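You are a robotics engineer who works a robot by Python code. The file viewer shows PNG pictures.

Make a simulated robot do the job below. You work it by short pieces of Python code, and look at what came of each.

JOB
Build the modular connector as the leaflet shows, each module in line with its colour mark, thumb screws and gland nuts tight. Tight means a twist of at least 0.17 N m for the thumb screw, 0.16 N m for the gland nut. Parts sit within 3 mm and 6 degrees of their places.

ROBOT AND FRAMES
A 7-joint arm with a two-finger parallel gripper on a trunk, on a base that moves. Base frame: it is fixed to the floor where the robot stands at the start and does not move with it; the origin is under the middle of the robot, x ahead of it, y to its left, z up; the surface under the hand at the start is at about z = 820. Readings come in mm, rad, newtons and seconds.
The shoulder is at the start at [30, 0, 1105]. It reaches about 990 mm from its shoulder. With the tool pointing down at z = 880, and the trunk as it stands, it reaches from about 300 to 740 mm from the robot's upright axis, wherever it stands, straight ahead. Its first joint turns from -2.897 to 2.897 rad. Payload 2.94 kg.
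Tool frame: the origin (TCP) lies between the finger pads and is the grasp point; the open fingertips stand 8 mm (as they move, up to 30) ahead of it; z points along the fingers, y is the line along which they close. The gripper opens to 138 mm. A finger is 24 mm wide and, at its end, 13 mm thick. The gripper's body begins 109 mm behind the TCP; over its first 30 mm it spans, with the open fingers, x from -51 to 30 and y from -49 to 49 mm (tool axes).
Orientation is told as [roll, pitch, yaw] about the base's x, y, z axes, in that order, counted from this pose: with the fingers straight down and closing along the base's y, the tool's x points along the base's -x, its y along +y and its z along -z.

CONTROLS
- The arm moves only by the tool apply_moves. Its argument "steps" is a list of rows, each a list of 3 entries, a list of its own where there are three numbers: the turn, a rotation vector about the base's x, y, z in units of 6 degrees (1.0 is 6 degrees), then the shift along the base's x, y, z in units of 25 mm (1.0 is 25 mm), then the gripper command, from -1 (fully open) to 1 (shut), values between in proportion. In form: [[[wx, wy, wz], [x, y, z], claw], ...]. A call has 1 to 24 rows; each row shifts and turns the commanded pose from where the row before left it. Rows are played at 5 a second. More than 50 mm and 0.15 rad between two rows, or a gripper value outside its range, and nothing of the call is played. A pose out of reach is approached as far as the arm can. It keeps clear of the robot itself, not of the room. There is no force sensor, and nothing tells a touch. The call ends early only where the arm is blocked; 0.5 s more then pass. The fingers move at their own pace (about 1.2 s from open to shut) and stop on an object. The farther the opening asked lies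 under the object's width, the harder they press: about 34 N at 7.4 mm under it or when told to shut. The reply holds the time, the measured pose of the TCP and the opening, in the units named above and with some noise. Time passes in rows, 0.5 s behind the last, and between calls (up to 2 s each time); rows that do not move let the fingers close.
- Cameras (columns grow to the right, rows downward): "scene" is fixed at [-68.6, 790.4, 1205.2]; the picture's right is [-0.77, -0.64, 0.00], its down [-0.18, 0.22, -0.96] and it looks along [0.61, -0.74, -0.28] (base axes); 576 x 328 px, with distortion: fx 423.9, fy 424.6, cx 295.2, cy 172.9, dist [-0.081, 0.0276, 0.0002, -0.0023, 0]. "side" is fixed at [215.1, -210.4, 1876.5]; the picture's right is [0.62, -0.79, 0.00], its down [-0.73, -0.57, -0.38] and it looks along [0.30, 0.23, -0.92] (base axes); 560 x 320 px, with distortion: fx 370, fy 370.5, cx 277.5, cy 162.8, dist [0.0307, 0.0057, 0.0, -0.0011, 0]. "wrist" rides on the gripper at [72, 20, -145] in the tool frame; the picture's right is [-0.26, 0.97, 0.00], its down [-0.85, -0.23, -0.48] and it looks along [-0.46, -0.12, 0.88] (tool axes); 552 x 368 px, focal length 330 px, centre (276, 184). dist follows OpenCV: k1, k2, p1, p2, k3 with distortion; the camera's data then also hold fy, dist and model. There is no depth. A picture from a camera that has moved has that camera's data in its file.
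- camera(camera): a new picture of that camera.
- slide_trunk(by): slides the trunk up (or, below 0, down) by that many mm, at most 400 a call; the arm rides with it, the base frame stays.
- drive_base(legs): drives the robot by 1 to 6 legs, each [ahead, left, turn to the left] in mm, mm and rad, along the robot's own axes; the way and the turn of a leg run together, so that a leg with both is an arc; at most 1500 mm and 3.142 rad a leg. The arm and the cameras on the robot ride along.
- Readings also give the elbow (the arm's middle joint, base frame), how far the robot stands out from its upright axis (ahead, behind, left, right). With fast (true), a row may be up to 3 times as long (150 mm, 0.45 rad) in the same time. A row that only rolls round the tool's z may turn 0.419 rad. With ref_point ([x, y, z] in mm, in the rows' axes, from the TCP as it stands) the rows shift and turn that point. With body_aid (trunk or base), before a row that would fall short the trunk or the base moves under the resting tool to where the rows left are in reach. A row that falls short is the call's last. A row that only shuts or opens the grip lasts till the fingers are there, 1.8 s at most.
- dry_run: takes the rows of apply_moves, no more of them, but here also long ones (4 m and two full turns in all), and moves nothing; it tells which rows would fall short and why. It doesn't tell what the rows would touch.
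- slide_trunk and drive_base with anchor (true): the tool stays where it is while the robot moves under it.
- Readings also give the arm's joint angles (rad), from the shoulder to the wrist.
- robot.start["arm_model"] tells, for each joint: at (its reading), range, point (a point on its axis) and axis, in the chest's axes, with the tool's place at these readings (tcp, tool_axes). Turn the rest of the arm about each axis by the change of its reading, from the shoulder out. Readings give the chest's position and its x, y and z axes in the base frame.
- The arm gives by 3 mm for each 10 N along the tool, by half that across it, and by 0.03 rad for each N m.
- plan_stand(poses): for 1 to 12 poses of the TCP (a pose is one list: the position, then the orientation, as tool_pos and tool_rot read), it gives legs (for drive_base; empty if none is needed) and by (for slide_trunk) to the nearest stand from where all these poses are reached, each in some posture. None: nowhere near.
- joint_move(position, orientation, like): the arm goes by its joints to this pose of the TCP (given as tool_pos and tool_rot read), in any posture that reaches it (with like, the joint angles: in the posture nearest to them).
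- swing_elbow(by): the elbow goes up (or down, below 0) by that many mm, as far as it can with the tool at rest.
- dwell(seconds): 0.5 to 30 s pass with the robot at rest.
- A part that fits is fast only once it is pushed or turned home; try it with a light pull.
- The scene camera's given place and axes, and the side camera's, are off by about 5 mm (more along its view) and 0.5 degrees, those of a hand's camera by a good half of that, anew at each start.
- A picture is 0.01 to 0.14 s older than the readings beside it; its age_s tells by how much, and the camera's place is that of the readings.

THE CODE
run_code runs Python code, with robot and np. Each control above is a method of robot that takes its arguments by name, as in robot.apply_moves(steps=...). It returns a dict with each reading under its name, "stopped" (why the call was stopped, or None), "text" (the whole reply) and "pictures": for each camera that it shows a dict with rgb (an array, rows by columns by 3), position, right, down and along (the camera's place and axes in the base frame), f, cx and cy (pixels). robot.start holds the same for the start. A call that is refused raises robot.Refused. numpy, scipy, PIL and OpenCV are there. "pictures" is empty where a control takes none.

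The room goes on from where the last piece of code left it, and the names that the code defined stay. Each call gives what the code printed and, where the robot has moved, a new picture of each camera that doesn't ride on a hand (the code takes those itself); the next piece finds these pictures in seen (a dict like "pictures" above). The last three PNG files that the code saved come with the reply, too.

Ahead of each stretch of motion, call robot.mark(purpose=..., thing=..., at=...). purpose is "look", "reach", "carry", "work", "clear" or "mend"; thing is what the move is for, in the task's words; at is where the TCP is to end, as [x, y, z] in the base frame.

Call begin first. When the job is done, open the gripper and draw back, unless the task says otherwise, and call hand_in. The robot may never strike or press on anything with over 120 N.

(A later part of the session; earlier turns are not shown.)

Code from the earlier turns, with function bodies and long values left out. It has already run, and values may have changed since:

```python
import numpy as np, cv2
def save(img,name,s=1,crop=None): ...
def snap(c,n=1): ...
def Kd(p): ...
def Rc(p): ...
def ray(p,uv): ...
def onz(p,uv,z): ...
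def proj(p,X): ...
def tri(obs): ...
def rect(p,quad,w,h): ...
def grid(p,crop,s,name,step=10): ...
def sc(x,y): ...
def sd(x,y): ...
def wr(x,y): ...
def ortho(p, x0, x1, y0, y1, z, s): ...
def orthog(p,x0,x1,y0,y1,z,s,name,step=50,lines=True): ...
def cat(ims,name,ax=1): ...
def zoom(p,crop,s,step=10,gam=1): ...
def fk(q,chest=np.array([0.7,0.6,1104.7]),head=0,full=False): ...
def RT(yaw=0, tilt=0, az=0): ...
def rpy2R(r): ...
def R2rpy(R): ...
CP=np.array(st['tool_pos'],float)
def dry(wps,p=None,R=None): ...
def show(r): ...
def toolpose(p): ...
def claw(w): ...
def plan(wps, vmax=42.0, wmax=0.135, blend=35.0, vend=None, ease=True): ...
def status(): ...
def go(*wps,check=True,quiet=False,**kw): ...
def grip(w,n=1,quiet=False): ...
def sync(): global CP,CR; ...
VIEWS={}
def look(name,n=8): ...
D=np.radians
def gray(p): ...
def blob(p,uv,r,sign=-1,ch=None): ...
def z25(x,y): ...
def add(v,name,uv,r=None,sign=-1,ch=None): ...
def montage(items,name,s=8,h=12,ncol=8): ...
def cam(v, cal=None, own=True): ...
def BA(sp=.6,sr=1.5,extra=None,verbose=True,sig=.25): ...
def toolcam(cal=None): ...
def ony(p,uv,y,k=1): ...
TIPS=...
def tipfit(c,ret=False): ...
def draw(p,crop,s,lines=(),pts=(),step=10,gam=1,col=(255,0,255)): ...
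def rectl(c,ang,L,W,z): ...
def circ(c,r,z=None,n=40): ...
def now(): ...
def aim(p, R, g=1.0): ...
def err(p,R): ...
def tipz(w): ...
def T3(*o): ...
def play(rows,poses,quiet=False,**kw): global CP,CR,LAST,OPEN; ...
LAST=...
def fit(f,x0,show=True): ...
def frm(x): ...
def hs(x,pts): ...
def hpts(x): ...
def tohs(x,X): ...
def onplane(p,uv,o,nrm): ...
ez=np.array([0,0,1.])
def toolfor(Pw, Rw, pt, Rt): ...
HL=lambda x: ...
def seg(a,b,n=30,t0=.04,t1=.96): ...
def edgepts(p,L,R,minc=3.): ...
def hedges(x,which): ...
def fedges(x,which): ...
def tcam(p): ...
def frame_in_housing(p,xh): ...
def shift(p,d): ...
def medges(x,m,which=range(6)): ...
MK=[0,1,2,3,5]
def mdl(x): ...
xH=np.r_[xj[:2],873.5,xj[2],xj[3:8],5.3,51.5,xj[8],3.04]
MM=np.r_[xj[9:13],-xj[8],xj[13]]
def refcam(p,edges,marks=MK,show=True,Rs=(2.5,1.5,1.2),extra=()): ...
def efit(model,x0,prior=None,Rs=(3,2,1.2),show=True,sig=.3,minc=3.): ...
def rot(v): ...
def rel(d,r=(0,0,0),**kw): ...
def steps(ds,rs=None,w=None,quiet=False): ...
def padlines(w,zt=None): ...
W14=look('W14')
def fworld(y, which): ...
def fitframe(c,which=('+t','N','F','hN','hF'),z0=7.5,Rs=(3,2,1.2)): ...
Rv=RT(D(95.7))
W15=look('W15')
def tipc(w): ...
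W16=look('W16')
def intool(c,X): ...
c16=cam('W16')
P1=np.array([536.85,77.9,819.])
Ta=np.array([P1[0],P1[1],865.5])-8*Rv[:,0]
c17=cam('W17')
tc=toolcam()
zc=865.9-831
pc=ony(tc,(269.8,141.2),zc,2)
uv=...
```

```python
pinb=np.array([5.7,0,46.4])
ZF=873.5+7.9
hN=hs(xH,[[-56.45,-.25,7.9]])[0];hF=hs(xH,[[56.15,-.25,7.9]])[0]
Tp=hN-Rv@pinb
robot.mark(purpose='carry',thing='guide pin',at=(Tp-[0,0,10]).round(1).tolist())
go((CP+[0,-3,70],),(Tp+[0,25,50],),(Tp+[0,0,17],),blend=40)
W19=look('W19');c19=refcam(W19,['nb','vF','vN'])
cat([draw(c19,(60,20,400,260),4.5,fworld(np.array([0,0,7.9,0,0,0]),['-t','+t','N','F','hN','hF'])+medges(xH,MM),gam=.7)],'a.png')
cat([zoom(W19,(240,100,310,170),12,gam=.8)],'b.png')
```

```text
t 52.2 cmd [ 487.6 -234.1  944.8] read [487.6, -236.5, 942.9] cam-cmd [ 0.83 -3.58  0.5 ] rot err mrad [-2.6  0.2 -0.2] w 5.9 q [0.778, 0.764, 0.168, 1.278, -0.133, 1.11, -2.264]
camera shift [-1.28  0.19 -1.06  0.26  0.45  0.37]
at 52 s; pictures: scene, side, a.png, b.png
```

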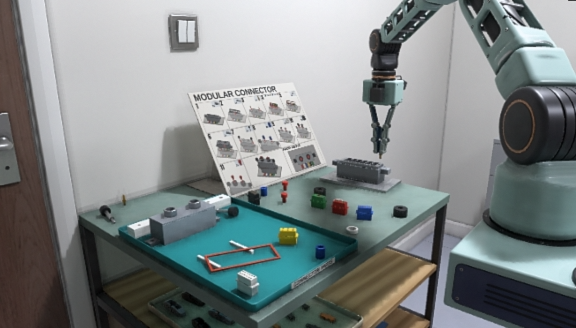

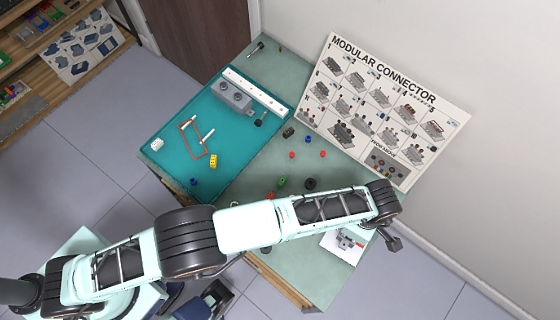

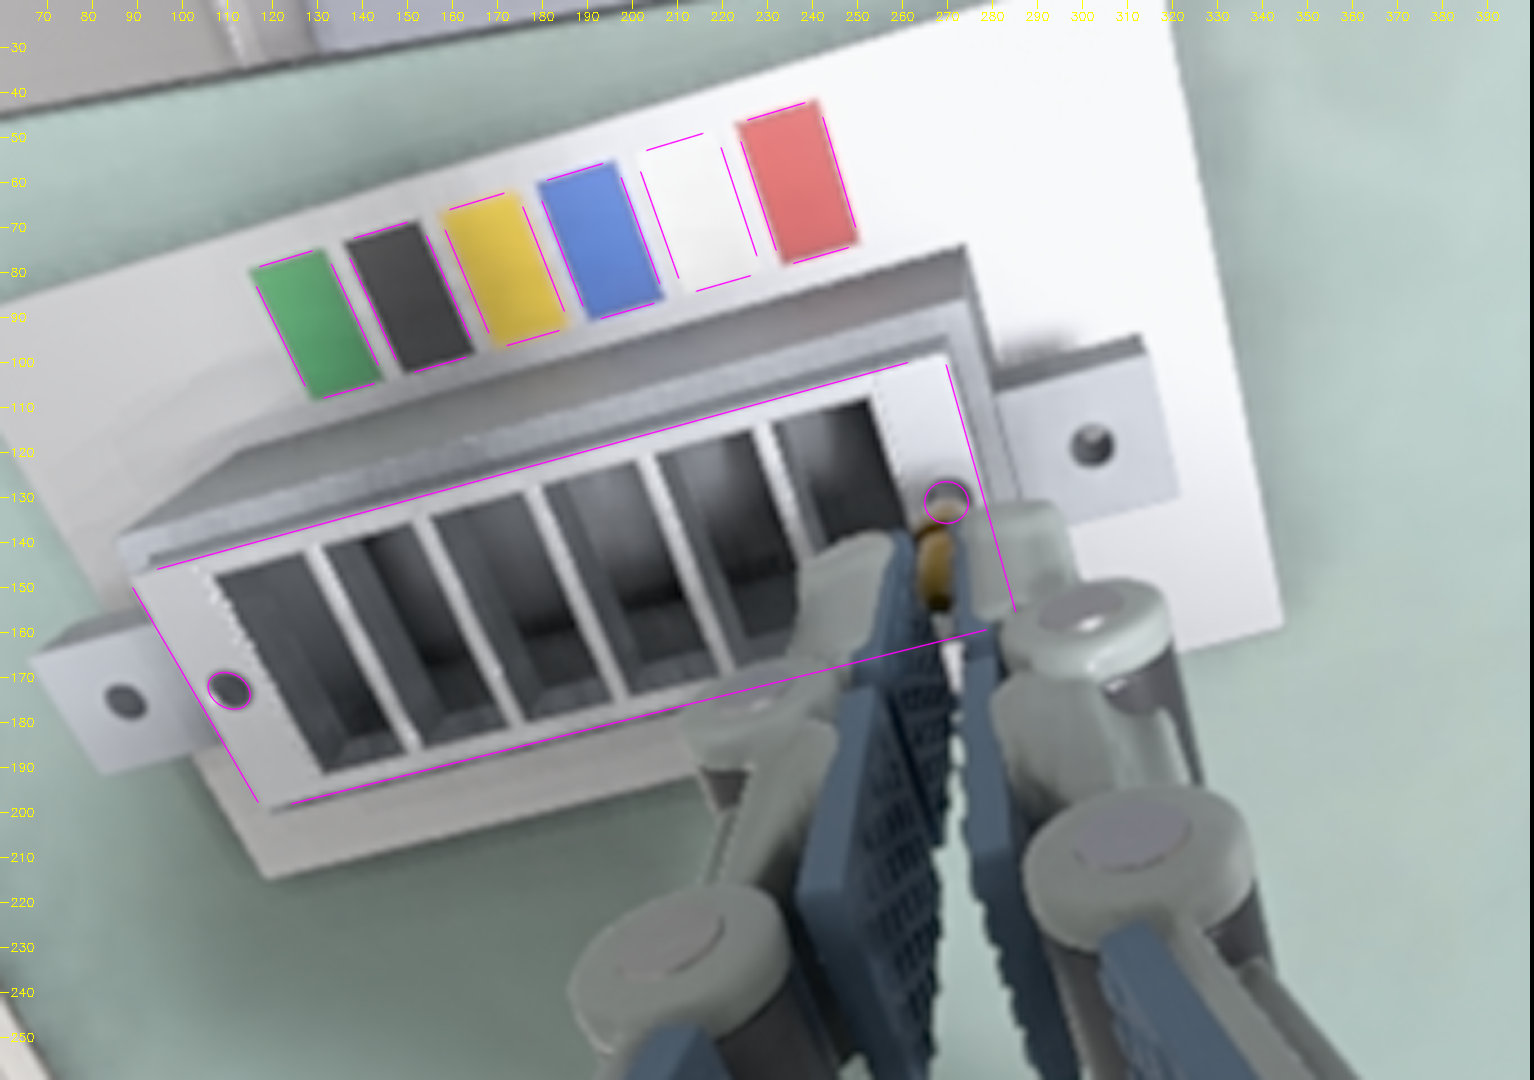

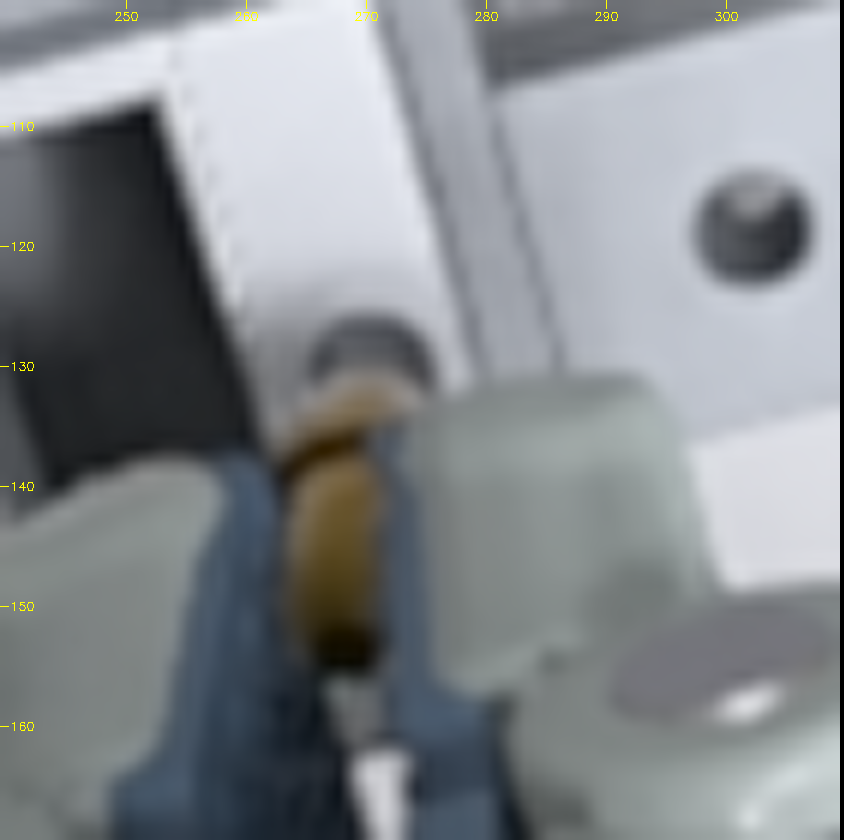

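```python
tc=toolcam()
pinb=ony(tc,(270.2,135.4),46.4,2);print(pinb.round(2))
def slotedges(y,idx=range(6),sides='NF+-',sw=None):
    sw=SLOT if sw is None else sw;pit,w,l=sw;o=[];R=rot([y[4],y[5],y[3]])
    for i in idx:
        c=(2.5-i)*pit;E={'N':seg([c-w/2,-l/2,0],[c-w/2,l/2,0],12,.08,.92),'F':seg([c+w/2,-l/2,0],[c+w/2,l/2,0],12,.08,.92),'+':seg([c-w/2,l/2,0],[c+w/2,l/2,0],6,.15,.85),'-':seg([c-w/2,-l/2,0],[c+w/2,-l/2,0],6,.15,.85)}
        o+=[hs(xH,E[s]@R.T+y[:3]) for s in sides]
    return o
c15=refcam(W15,['nb','vF','vN']);c14=refcam(W14,['nb','vF','vN'])
xs=efit(lambda x:[(c19,L) for L in slotedges(np.r_[x[:4],0,0],range(4),'N-',x[4:7])+slotedges(np.r_[x[:4],0,0],range(3),'+',x[4:7])+fworld(np.r_[x[:4],0,0],['hF'])+slotedges(np.r_[x[:4],0,0],range(4),'F',x[4:7])]+[(c15,L) for L in slotedges(np.r_[x[:4],0,0],range(1,5),'NF-+',x[4:7])]+[(c14,L) for L in slotedges(np.r_[x[:4],0,0],range(6),'NF-+',x[4:7])+fworld(np.r_[x[:4],0,0],['hF','hN'])],[0,0,7.9,0,17,14.8,34.8],Rs=(2,1.5,1.2))
YF=np.r_[xs[:4],0,0];SLOT=xs[4:7]
hN=hs(xH,[[-56.3+YF[0],YF[1]-56.3*D(YF[3]),YF[2]]])[0];hF=hs(xH,[[56.3+YF[0],YF[1]+56.3*D(YF[3]),YF[2]]])[0]
print('hole px',proj(c19,hN),'direct',tohs(xH,onz(c19,(270.1,130.4),hN[2])),tohs(xH,hN))
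def held(c,pt): return c['tp']+c['tR']@pt
d=hN+[0,0,2.5]-held(c19,pinb);print(d)
```

```text
[ 4.94  0.27 46.4 ]
camera shift [ 0.01 -0.18 -0.37  0.01 -0.17  1.05]
camera shift [-1.59 -0.72  0.48 -0.19 -0.2   0.55]
x [-0.45 -0.32  7.8   0.15 17.06 14.57 34.5 ] n 572 rms 0.24 bad edges [(18, -0.56), (22, -0.59), (26, -0.71), (30, -0.39), (45, -0.35), (54, 0.36)]
hole px [[270.39690499 130.29990492]] direct [-56.54658933  -0.44729209   7.79961403] [-56.74696743  -0.46143491   7.79961403]
[  0.5445581    2.528142   -14.04979516]
at 52 s; pictures: none, as the robot has not moved
```

```python
rel(d*[1,.8,1],vmax=10)
def ref2(p,edges=('nb','vF','vN'),marks=MK,slots=(),sides='NF-',holes=(),show=True,Rs=(3,2,1.2)):
    return refcam(p,edges,marks,show,Rs,extra=slotedges(YF,slots,sides)+fworld(YF,holes))
W20=look('W20');c20=ref2(W20,('nb','vF','vN','eN'),slots=range(4),holes=['hF'])
print('pin tip - hole',(held(c20,pinb)-hN).round(2))
cat([draw(c20,(240,100,310,170),12,[circ(hN,3.1),circ(held(c20,pinb),3)],gam=.8)],'b.png')
```

```text
t 53.1 cmd [ 488.1 -232.   930.8] read [488.3, -233.2, 928.0] cam-cmd [ 0.53 -1.44 -1.52] rot err mrad [-5.   0.2 -0.7] w 5.9 q [0.771, 0.775, 0.168, 1.302, -0.136, 1.075, -2.253]
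camera shift [-0.83  0.24  0.27  0.97  0.11  0.69]
pin tip - hole [0.17 1.61 1.83]
at 53 s; pictures: scene, side, b.png
```

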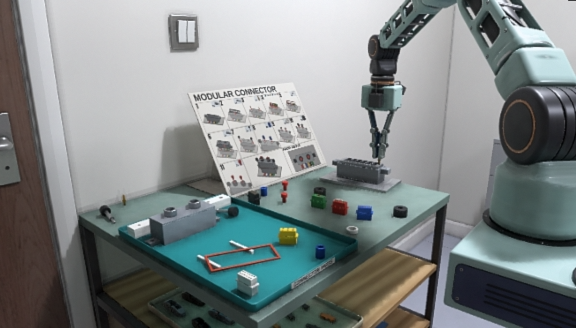

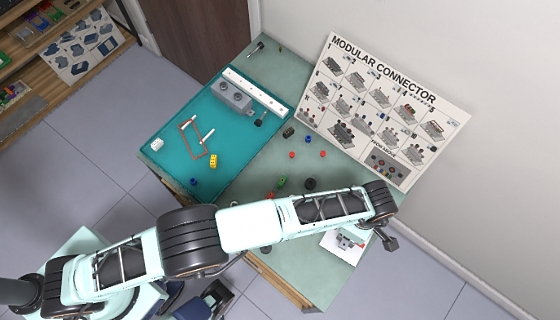

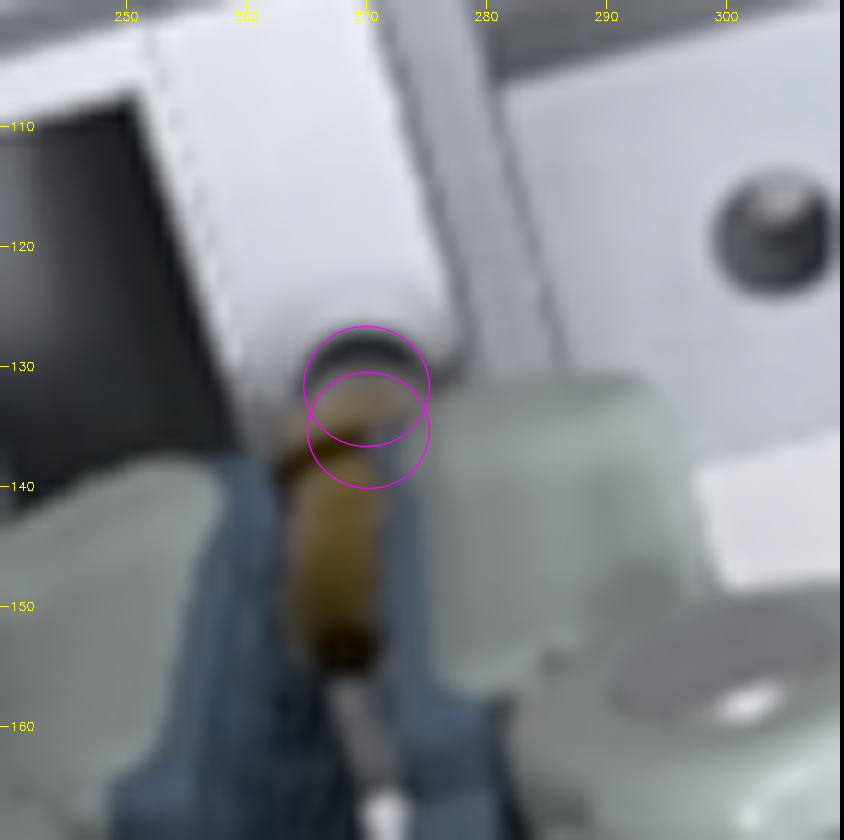

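```python
steps([[-.15,-1.5,0],[0,0,-1.5],[0,0,-2.5]])
W21=look('W21');c21=ref2(W21,('nb','vF','vN','eN'),slots=range(4),holes=['hF'])
print('pin tip - hole',(held(c21,pinb)-hN).round(2))
cat([draw(c21,(240,100,310,170),12,[circ(hN,3.1),circ(held(c21,pinb),3)],gam=.8)],'b.png')
```

```text
t 53.9 cmd [ 488.  -233.5  926.8] read [489.2, -236.5, 927.3] cam-cmd [ 1.44 -0.8   2.23] rot err mrad [-1.9 -1.4 -1.2] w 5.9 q [0.775, 0.782, 0.168, 1.295, -0.136, 1.073, -2.257]
camera shift [-1.31 -1.62 -1.06 -0.85 -0.1   0.64]
pin tip - hole [ 0.53 -1.06  0.24]
at 54 s; pictures: scene, side, b.png
```

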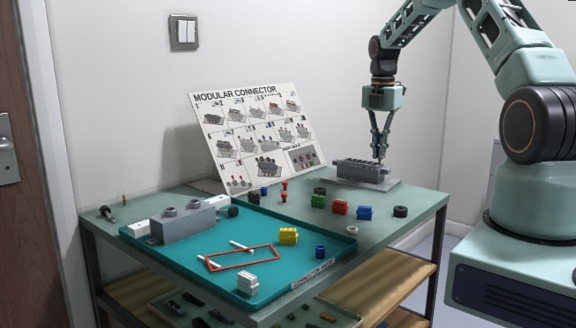

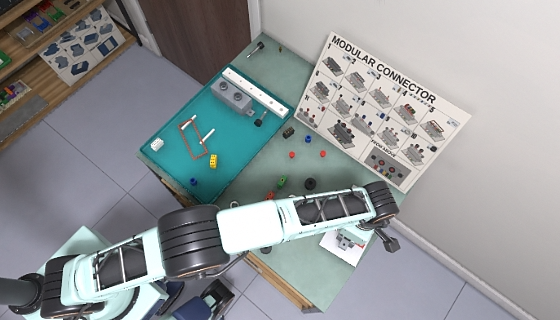

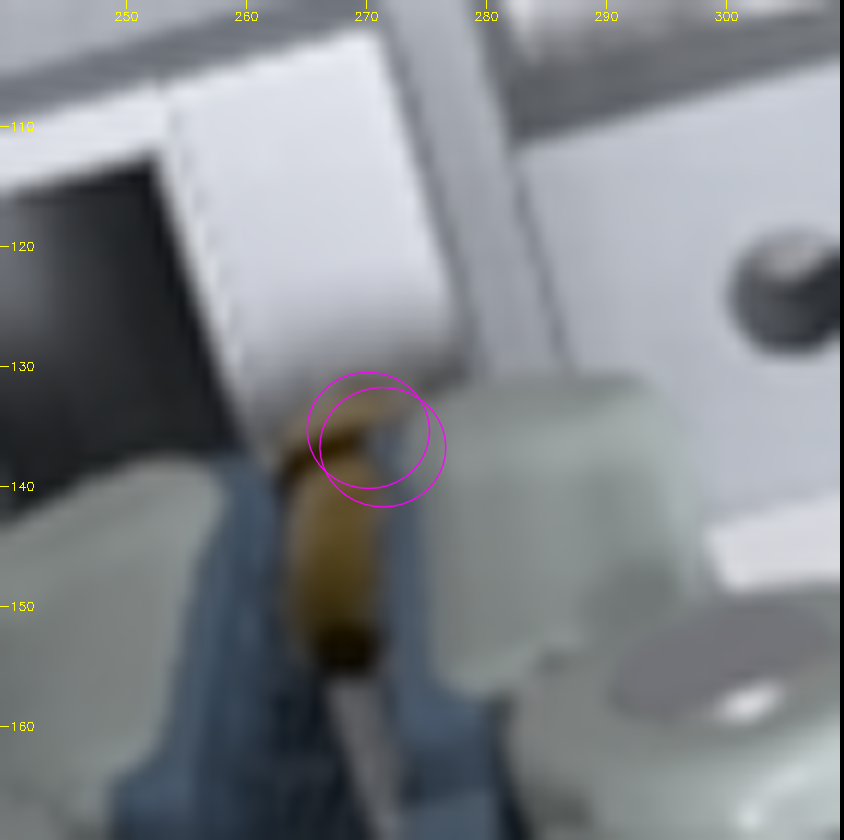

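```python
steps([[-.25,.5,.3],[-.25,.5,0],[-.15,.3,0]])
W22=look('W22');c22=ref2(W22,('nb','vF','vN','eN'),slots=range(4),holes=['hF'])
print('pin tip - hole',(held(c22,pinb)-hN).round(2),'true-cmd',(c22['tp']-CP).round(2))
cat([draw(c22,(240,100,310,170),12,[circ(hN,3.1),circ(held(c22,pinb),3)],gam=.8)],'b.png')
```

```text
t 55.0 cmd [ 487.3 -232.2  927.1] read [488.5, -234.9, 926.1] cam-cmd [ 1.65 -1.95 -0.09] rot err mrad [-2.9  2.2 -0.9] w 5.9 q [0.773, 0.782, 0.166, 1.3, -0.136, 1.07, -2.255]
camera shift [-0.95  0.06 -0.56  0.   -1.3   0.84]
pin tip - hole [ 0.34  0.76 -1.29] true-cmd [ 0.7  -1.89 -0.66]
at 55 s; pictures: scene, side, b.png
```

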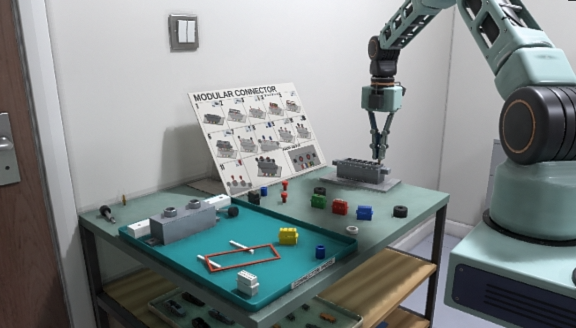

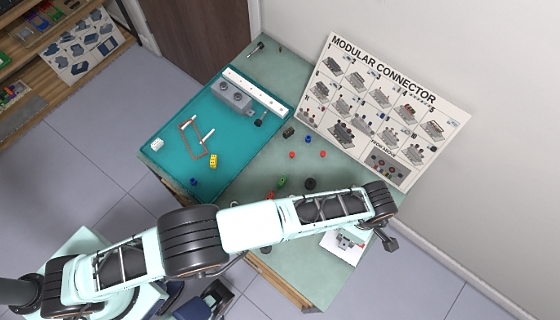

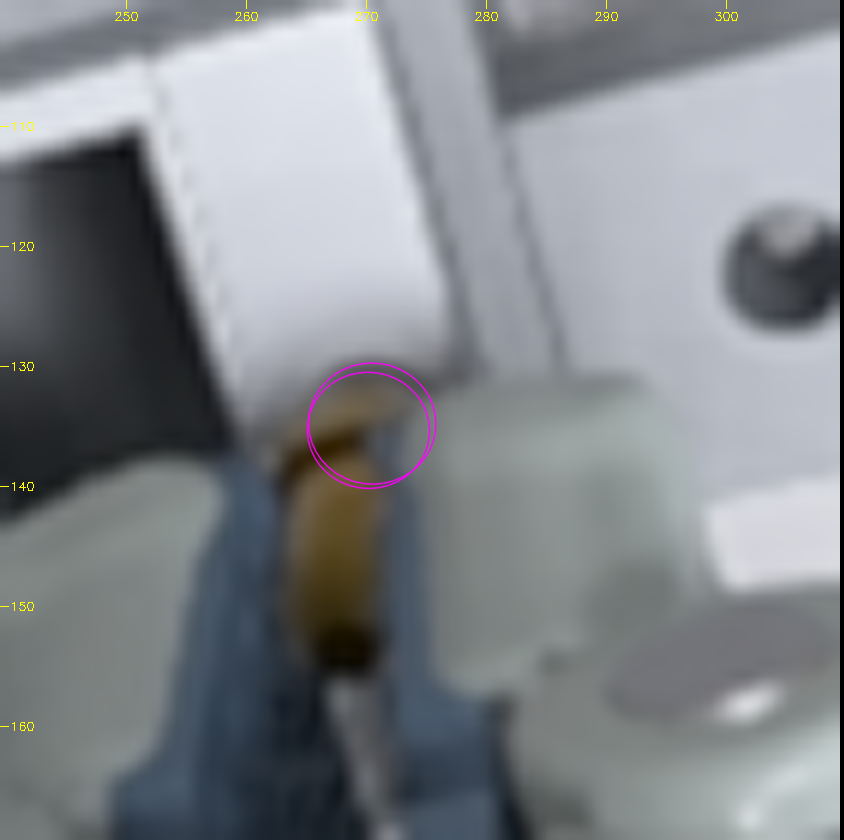

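```python
robot.mark(purpose='work',thing='guide pin',at=(CP-[0,0,10]).round(1).tolist())
steps([[-.1,-.2,-2],[-.1,-.2,-3],[0,0,-3],[0,0,-3]])
W23=look('W23');c23=ref2(W23,('nb','vF','vN','eN'))
print('pin tip - hole',(held(c23,pinb)-hN).round(2),'true-cmd',(c23['tp']-CP).round(2))
cat([draw(c23,(240,100,310,170),12,[circ(hN,3.1),circ(held(c23,pinb),3)],gam=.8)],'b.png')
```

```text
t 56.1 cmd [ 487.1 -232.6  916.1] read [487.1, -235.6, 916.3] cam-cmd [ 0.   -1.24  0.11] rot err mrad [-2.2 -1.9 -0.5] w 5.9 q [0.777, 0.792, 0.168, 1.312, -0.136, 1.047, -2.257]
camera shift [ 0.19 -0.64  0.68  0.05 -0.92  0.64]
pin tip - hole [ -0.2    0.41 -10.84] true-cmd [ 0.19 -1.88  0.8 ]
at 56 s; pictures: scene, side, b.png
```

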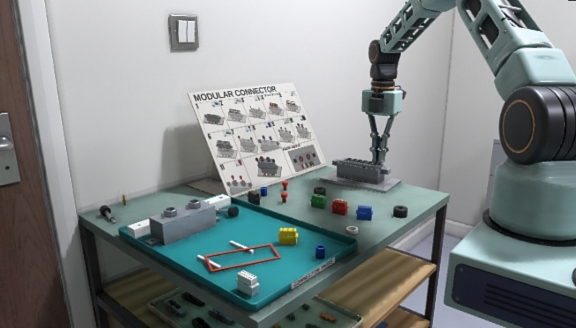

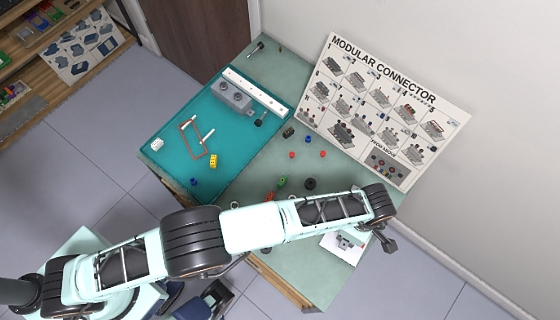

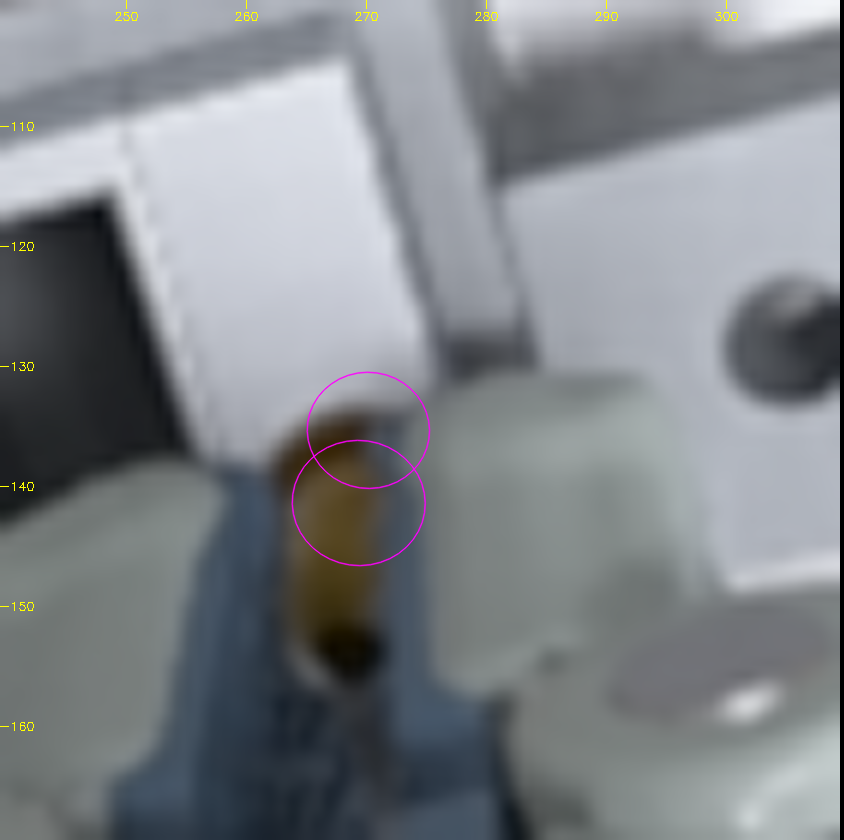

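```python
def depth(name,pt,ref,**kw):
    p=look(name,5);c=ref2(p,show=False,**kw);print(name,'part - place',(held(c,pt)-ref).round(2),'true-cmd',(c['tp']-CP).round(2),'w',LAST['width']);return c
steps([[0,0,-3],[0,0,-3]],quiet=True);c=depth('W24',pinb,hN,edges=('nb','vF','vN','eN'))
z0=c['tp'][2]
steps([[0,0,(z0+2.2-CP[2])/2]]*2,quiet=True);c=depth('W25',pinb,hN,edges=('nb','vF','vN','eN'))
cat([zoom(VIEWS['W24'],(240,100,310,170),9,gam=.8),zoom(VIEWS['W25'],(240,100,310,170),9,gam=.8)],'b.png')
```

```text
W24 part - place [ -0.26   0.35 -10.83] true-cmd [ 0.11 -1.86  6.8 ] w 5.9
W25 part - place [ -0.39   0.4  -10.03] true-cmd [-0.05 -1.95 -1.38] w 5.9
at 57 s; pictures: scene, side, b.png
```

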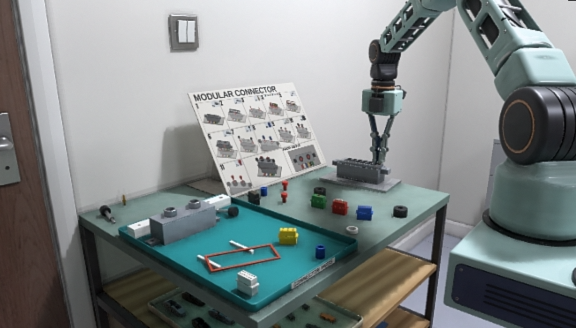

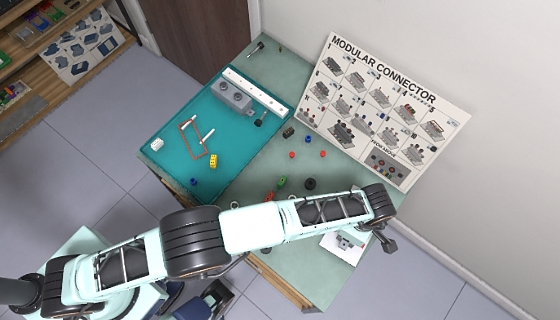

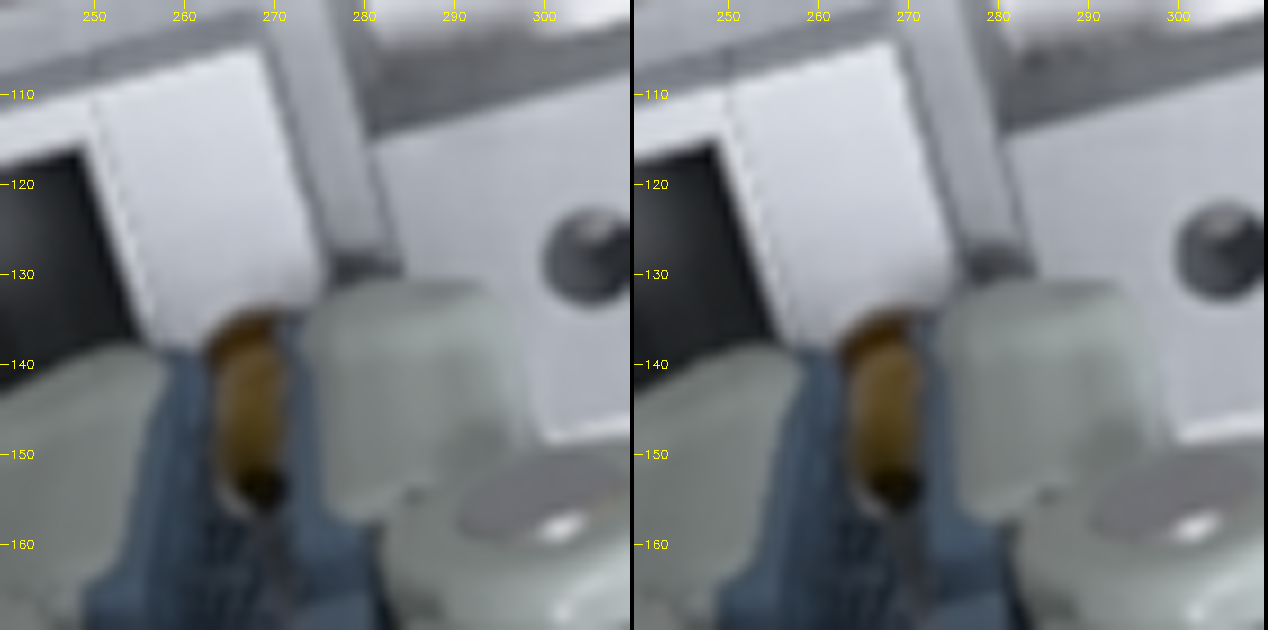

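```python
steps([[0,0,-4]],quiet=True)
robot.mark(purpose='clear',thing='guide pin',at=(CP+[0,0,45]).round(1).tolist())
steps([[0,0,1]],w=22,quiet=True)
P2=np.array([901.4,311.1,819.]);az=D(8);Rt=RT(az,D(45),az)
T2=np.array([P2[0],P2[1],834.5])-Rt@np.array([12,0,30.])
go((CP+[0,0,48],),vmax=25,quiet=True)
W26=look('W26');c26=ref2(W26,('nb','vF','vN','eN'),holes=['hF'])
robot.mark(purpose='reach',thing='guide pin',at=T2.round(1).tolist())
go(([620,170,1000],RT(D(40),D(20),az)),(T2-Rt[:,2]*90,Rt),(T2-Rt[:,2]*38,Rt),blend=90)
W27=look('W27');c27=cam('W27')
cat([draw(c26,(220,80,330,170),6,[circ(hN,4.6,hN[2]+2),np.array([hN,hN+[0,0,17]])],gam=.8),draw(c27,(0,0,552,368),1.6,[np.array([P2,P2+[0,0,28]])],[],50)],'a.png')
uv=proj(c27,P2+[0,0,14])[0];cat([draw(c27,(uv[0]-40,uv[1]-40,uv[0]+40,uv[1]+40),12,[np.array([P2,P2+[0,0,28]])],gam=.8)],'b.png')
```

```text
camera shift [-0.25  0.01 -0.24 -1.53  0.19  1.1 ]
t 64.2 cmd [862.2 305.6 891.1] read [863.5, 301.5, 891.9] cam-cmd [ 0.96 -4.08  0.82] rot err mrad [ 0.6 -1.1 -3. ] w 21.9 q [-0.283, 1.161, -0.183, 0.908, 0.23, 0.3, -0.045]
at 64 s; pictures: scene, side, a.png, b.png
```

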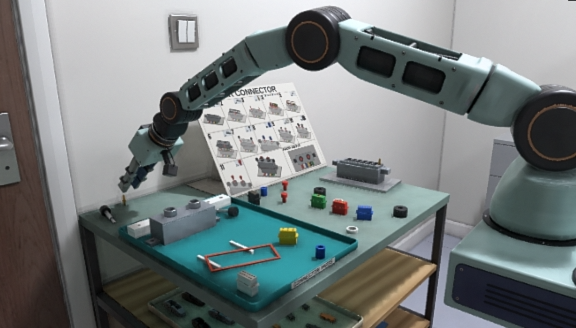

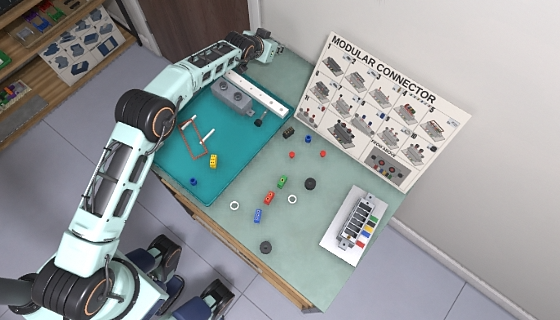

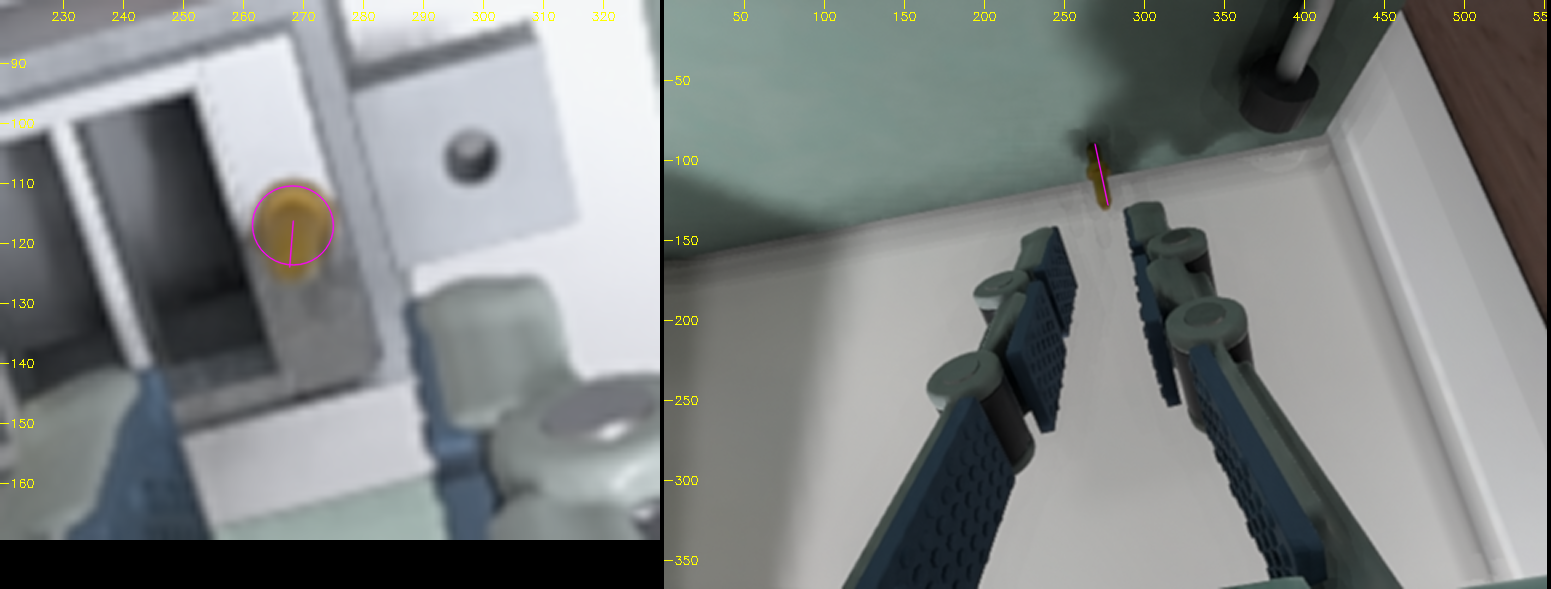

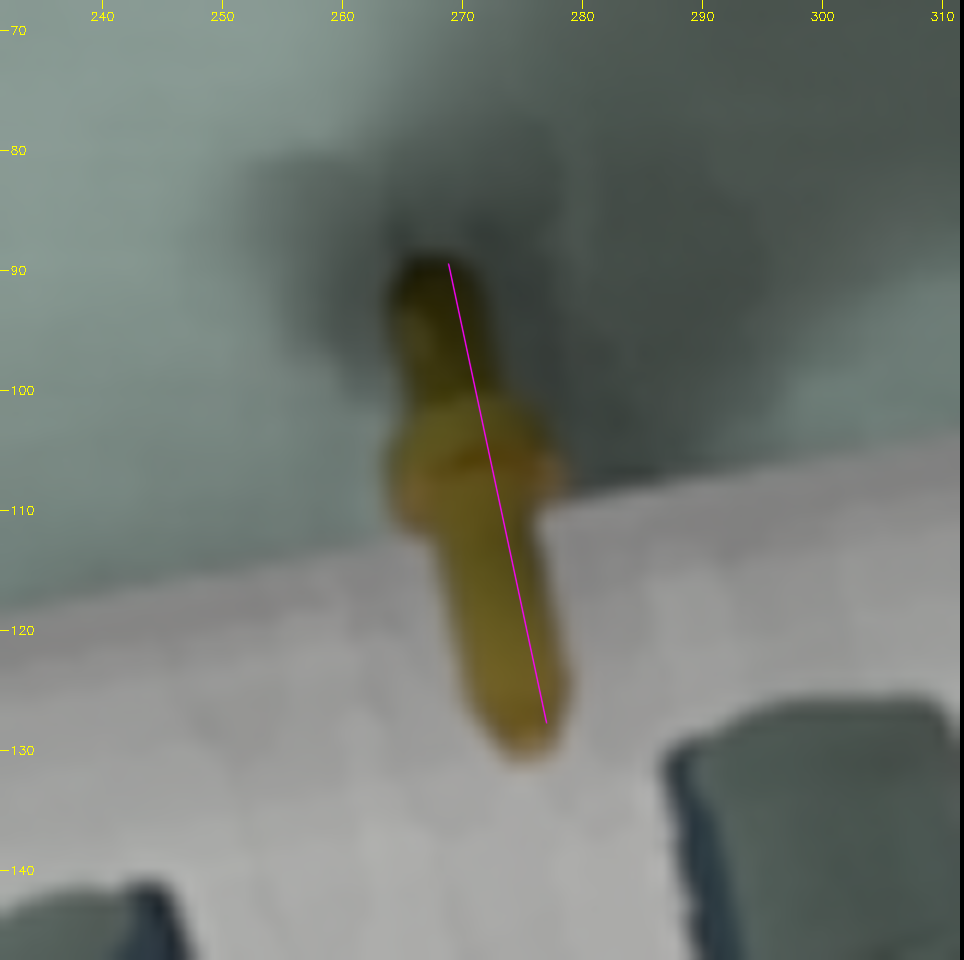

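```python
fdir=np.array([np.cos(az),np.sin(az),0]);ldir=np.array([-np.sin(az),np.cos(az),0])
pc=onplane(c27,(271,106.7),P2,fdir);print('collar',pc.round(2),(pc-P2)@ldir)
P2v=np.array([pc[0],pc[1],pc[2]-12])
T2v=P2v+[0,0,15.5]-Rt@np.array([12,0,30.])
rel(T2v-c27['tp'],vmax=14)
W28=look('W28');c28=cam('W28')
print('collar pred in tool',intool(c28,pc))
cat([draw(c28,(225,85,325,185),9,[np.array([P2v,P2v+[0,0,28]])],gam=.8)],'b.png')
```

```text
collar [901.54 310.14 831.58] -0.9740728418388301
t 65.4 cmd [888.  312.4 864. ] read [889.2, 311.4, 863.8] cam-cmd [ 0.8  -2.28  1.1 ] rot err mrad [ 0.9  0.4 -2. ] w 21.9 q [-0.278, 1.335, -0.22, 0.63, 0.227, 0.405, 0.009]
collar pred in tool [14.72288817 -1.81581454 32.61156828]
at 65 s; pictures: scene, side, b.png
```

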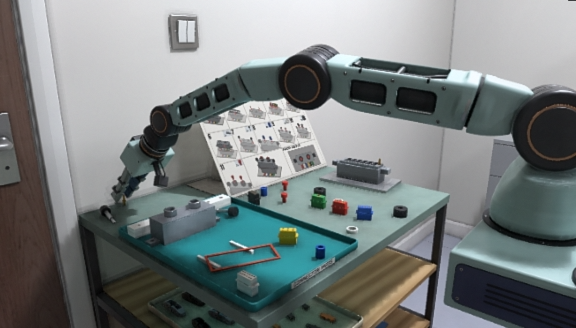

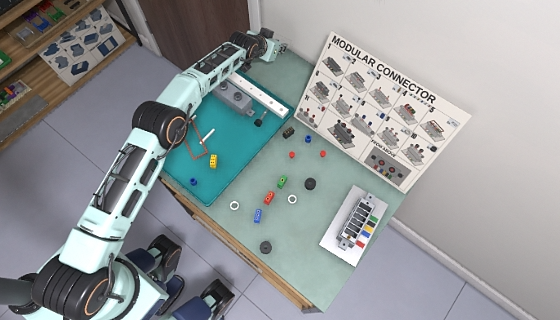

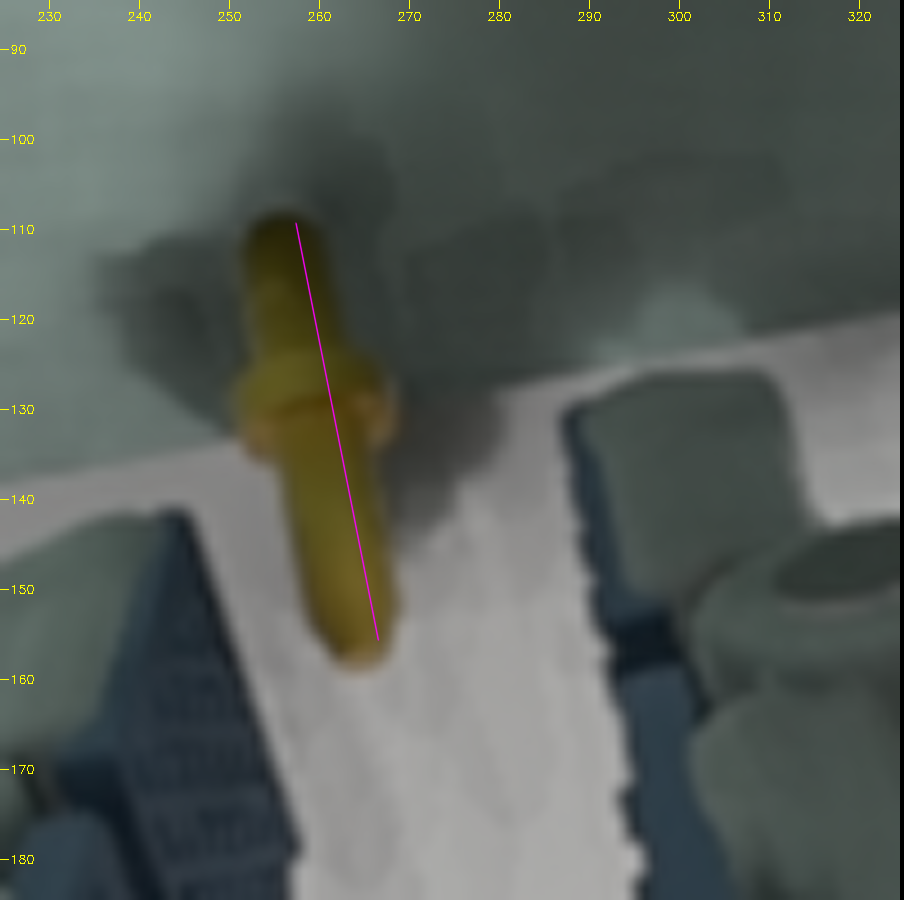

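```python
tc=toolcam();ft=Rt.T@fdir;pt=intool(c28,pc)
q=onplane(tc,(259.6,130),pt,ft);print(q.round(2))
rel(ldir*q[1]*.9,vmax=2)
W29=look('W29');c29=cam('W29')
cat([draw(tcam(W29),(225,85,325,185),9,[np.array([[q[0],0,q[2]]+Rt.T@ez*h for h in (-12,16)])],gam=.8)],'b.png')
```

```text
[14.33 -2.82 32.22]
t 66.3 cmd [888.3 309.9 864. ] read [888.4, 308.0, 863.7] cam-cmd [ 1.67 -1.81 -0.13] rot err mrad [ 2.6  0.  -1.6] w 21.9 q [-0.272, 1.335, -0.215, 0.635, 0.227, 0.4, 0.0]
at 66 s; pictures: scene, side, b.png
```

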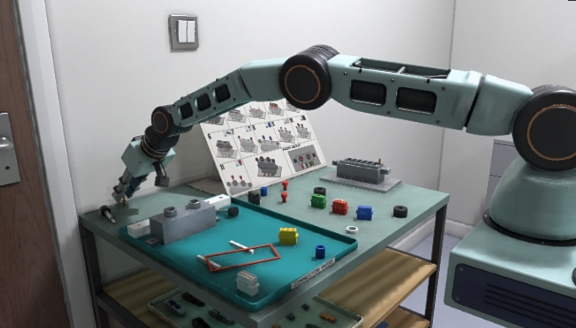

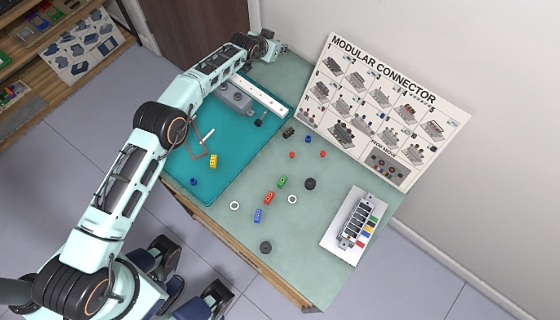

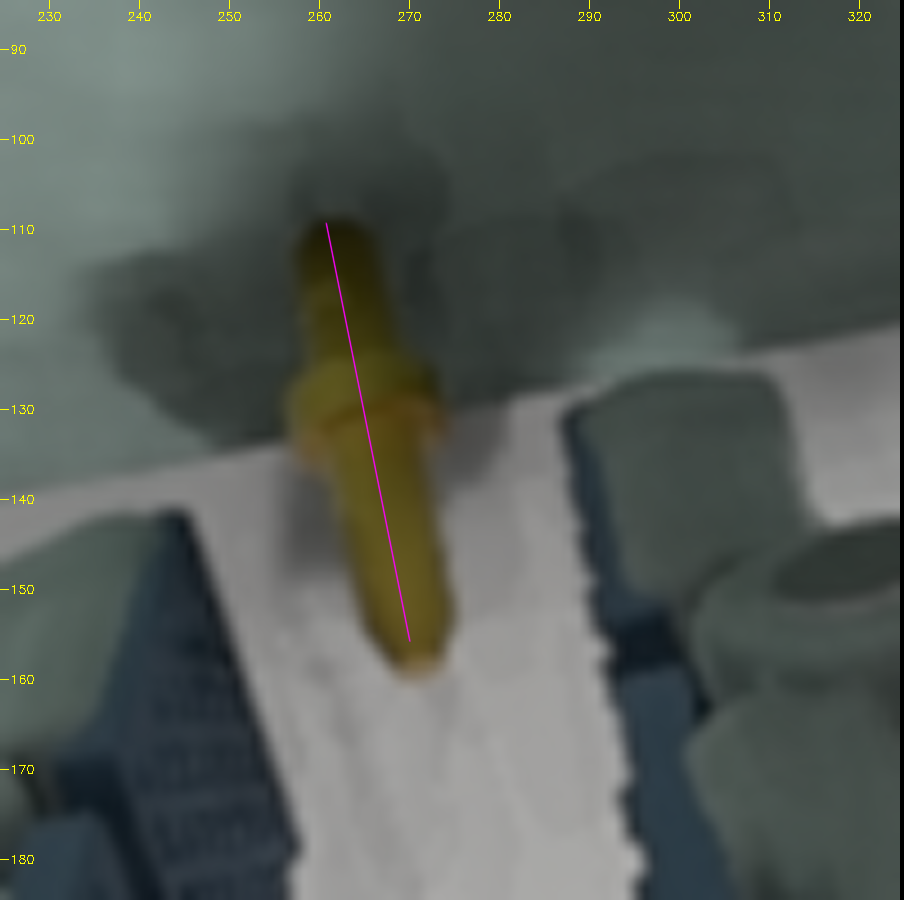

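```python
steps([[0,0,1.]],quiet=True);grip(0)
W30=look('W30')
cat([zoom(W30,(225,85,325,185),9,gam=.8)],'b.png')
```

```text
t 67.3 cmd [888.3 309.9 865. ] read [888.3, 307.9, 863.9] cam-cmd [ 1.57 -1.93 -0.92] rot err mrad [ 2.8 -0.1 -1.8] w 6.0 q [-0.272, 1.335, -0.213, 0.635, 0.227, 0.4, 0.0]
at 67 s; pictures: scene, side, b.png
```

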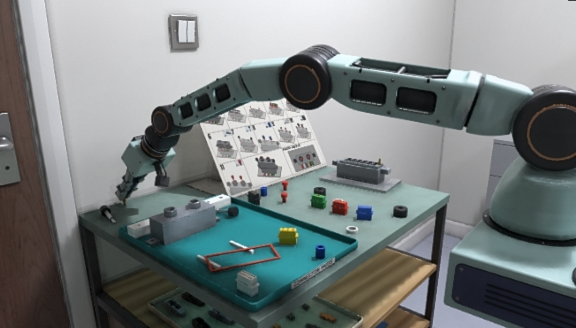

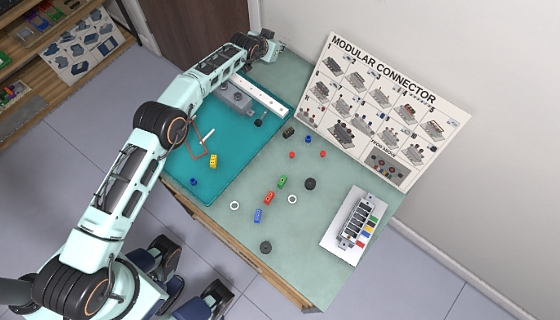

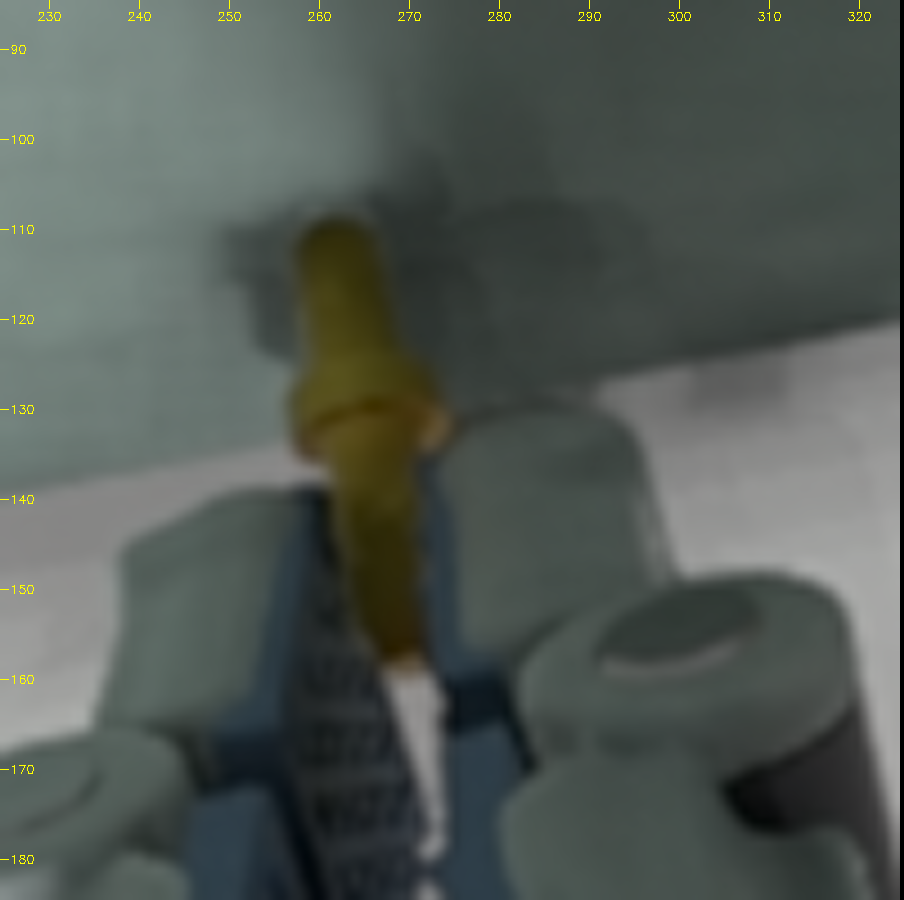

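```python
pinb2=onplane(tc,(261.7,110.7),q,ft);print(pinb2.round(2))
Tp=hF-Rt@pinb2
robot.mark(purpose='carry',thing='guide pin',at=(Tp-[0,0,10.8]).round(1).tolist())
def hold(n=1): return steps([[0,0,0]]*n,quiet=True)
_plan=plan
def plan(wps,settle=0,**kw):
    rows,poses=_plan(wps,**kw)
    for i in range(settle): rows.append([[0,0,0],[0,0,0],rows[-1][2]]);poses.append(poses[-1])
    return rows,poses
go((CP+[-20,-3,45],),([690,230,985],),([590,-150,975],),(Tp+[0,1.5,14],),blend=80,settle=1)
W31=look('W31');c31=cam('W31')
cat([draw(c31,(0,0,552,368),2.6,fworld(YF,['-t','+t','N','F','hN','hF'])+medges(xH,MM)+slotedges(YF)+[circ(held(c31,pinb2),2.8)],gam=.8,step=50)],'a.png')
```

```text
[22.11  0.36 40.  ]
t 71.7 cmd [ 587.4 -229.1  939.2] read [588.6, -232.7, 936.8] cam-cmd [ 0.91 -1.97 -0.87] rot err mrad [ 2.1 -0.2 -3.4] w 6.0 q [1.429, 1.011, 0.972, 1.578, -0.26, 0.389, -0.866]
at 72 s; pictures: scene, side, a.png
```

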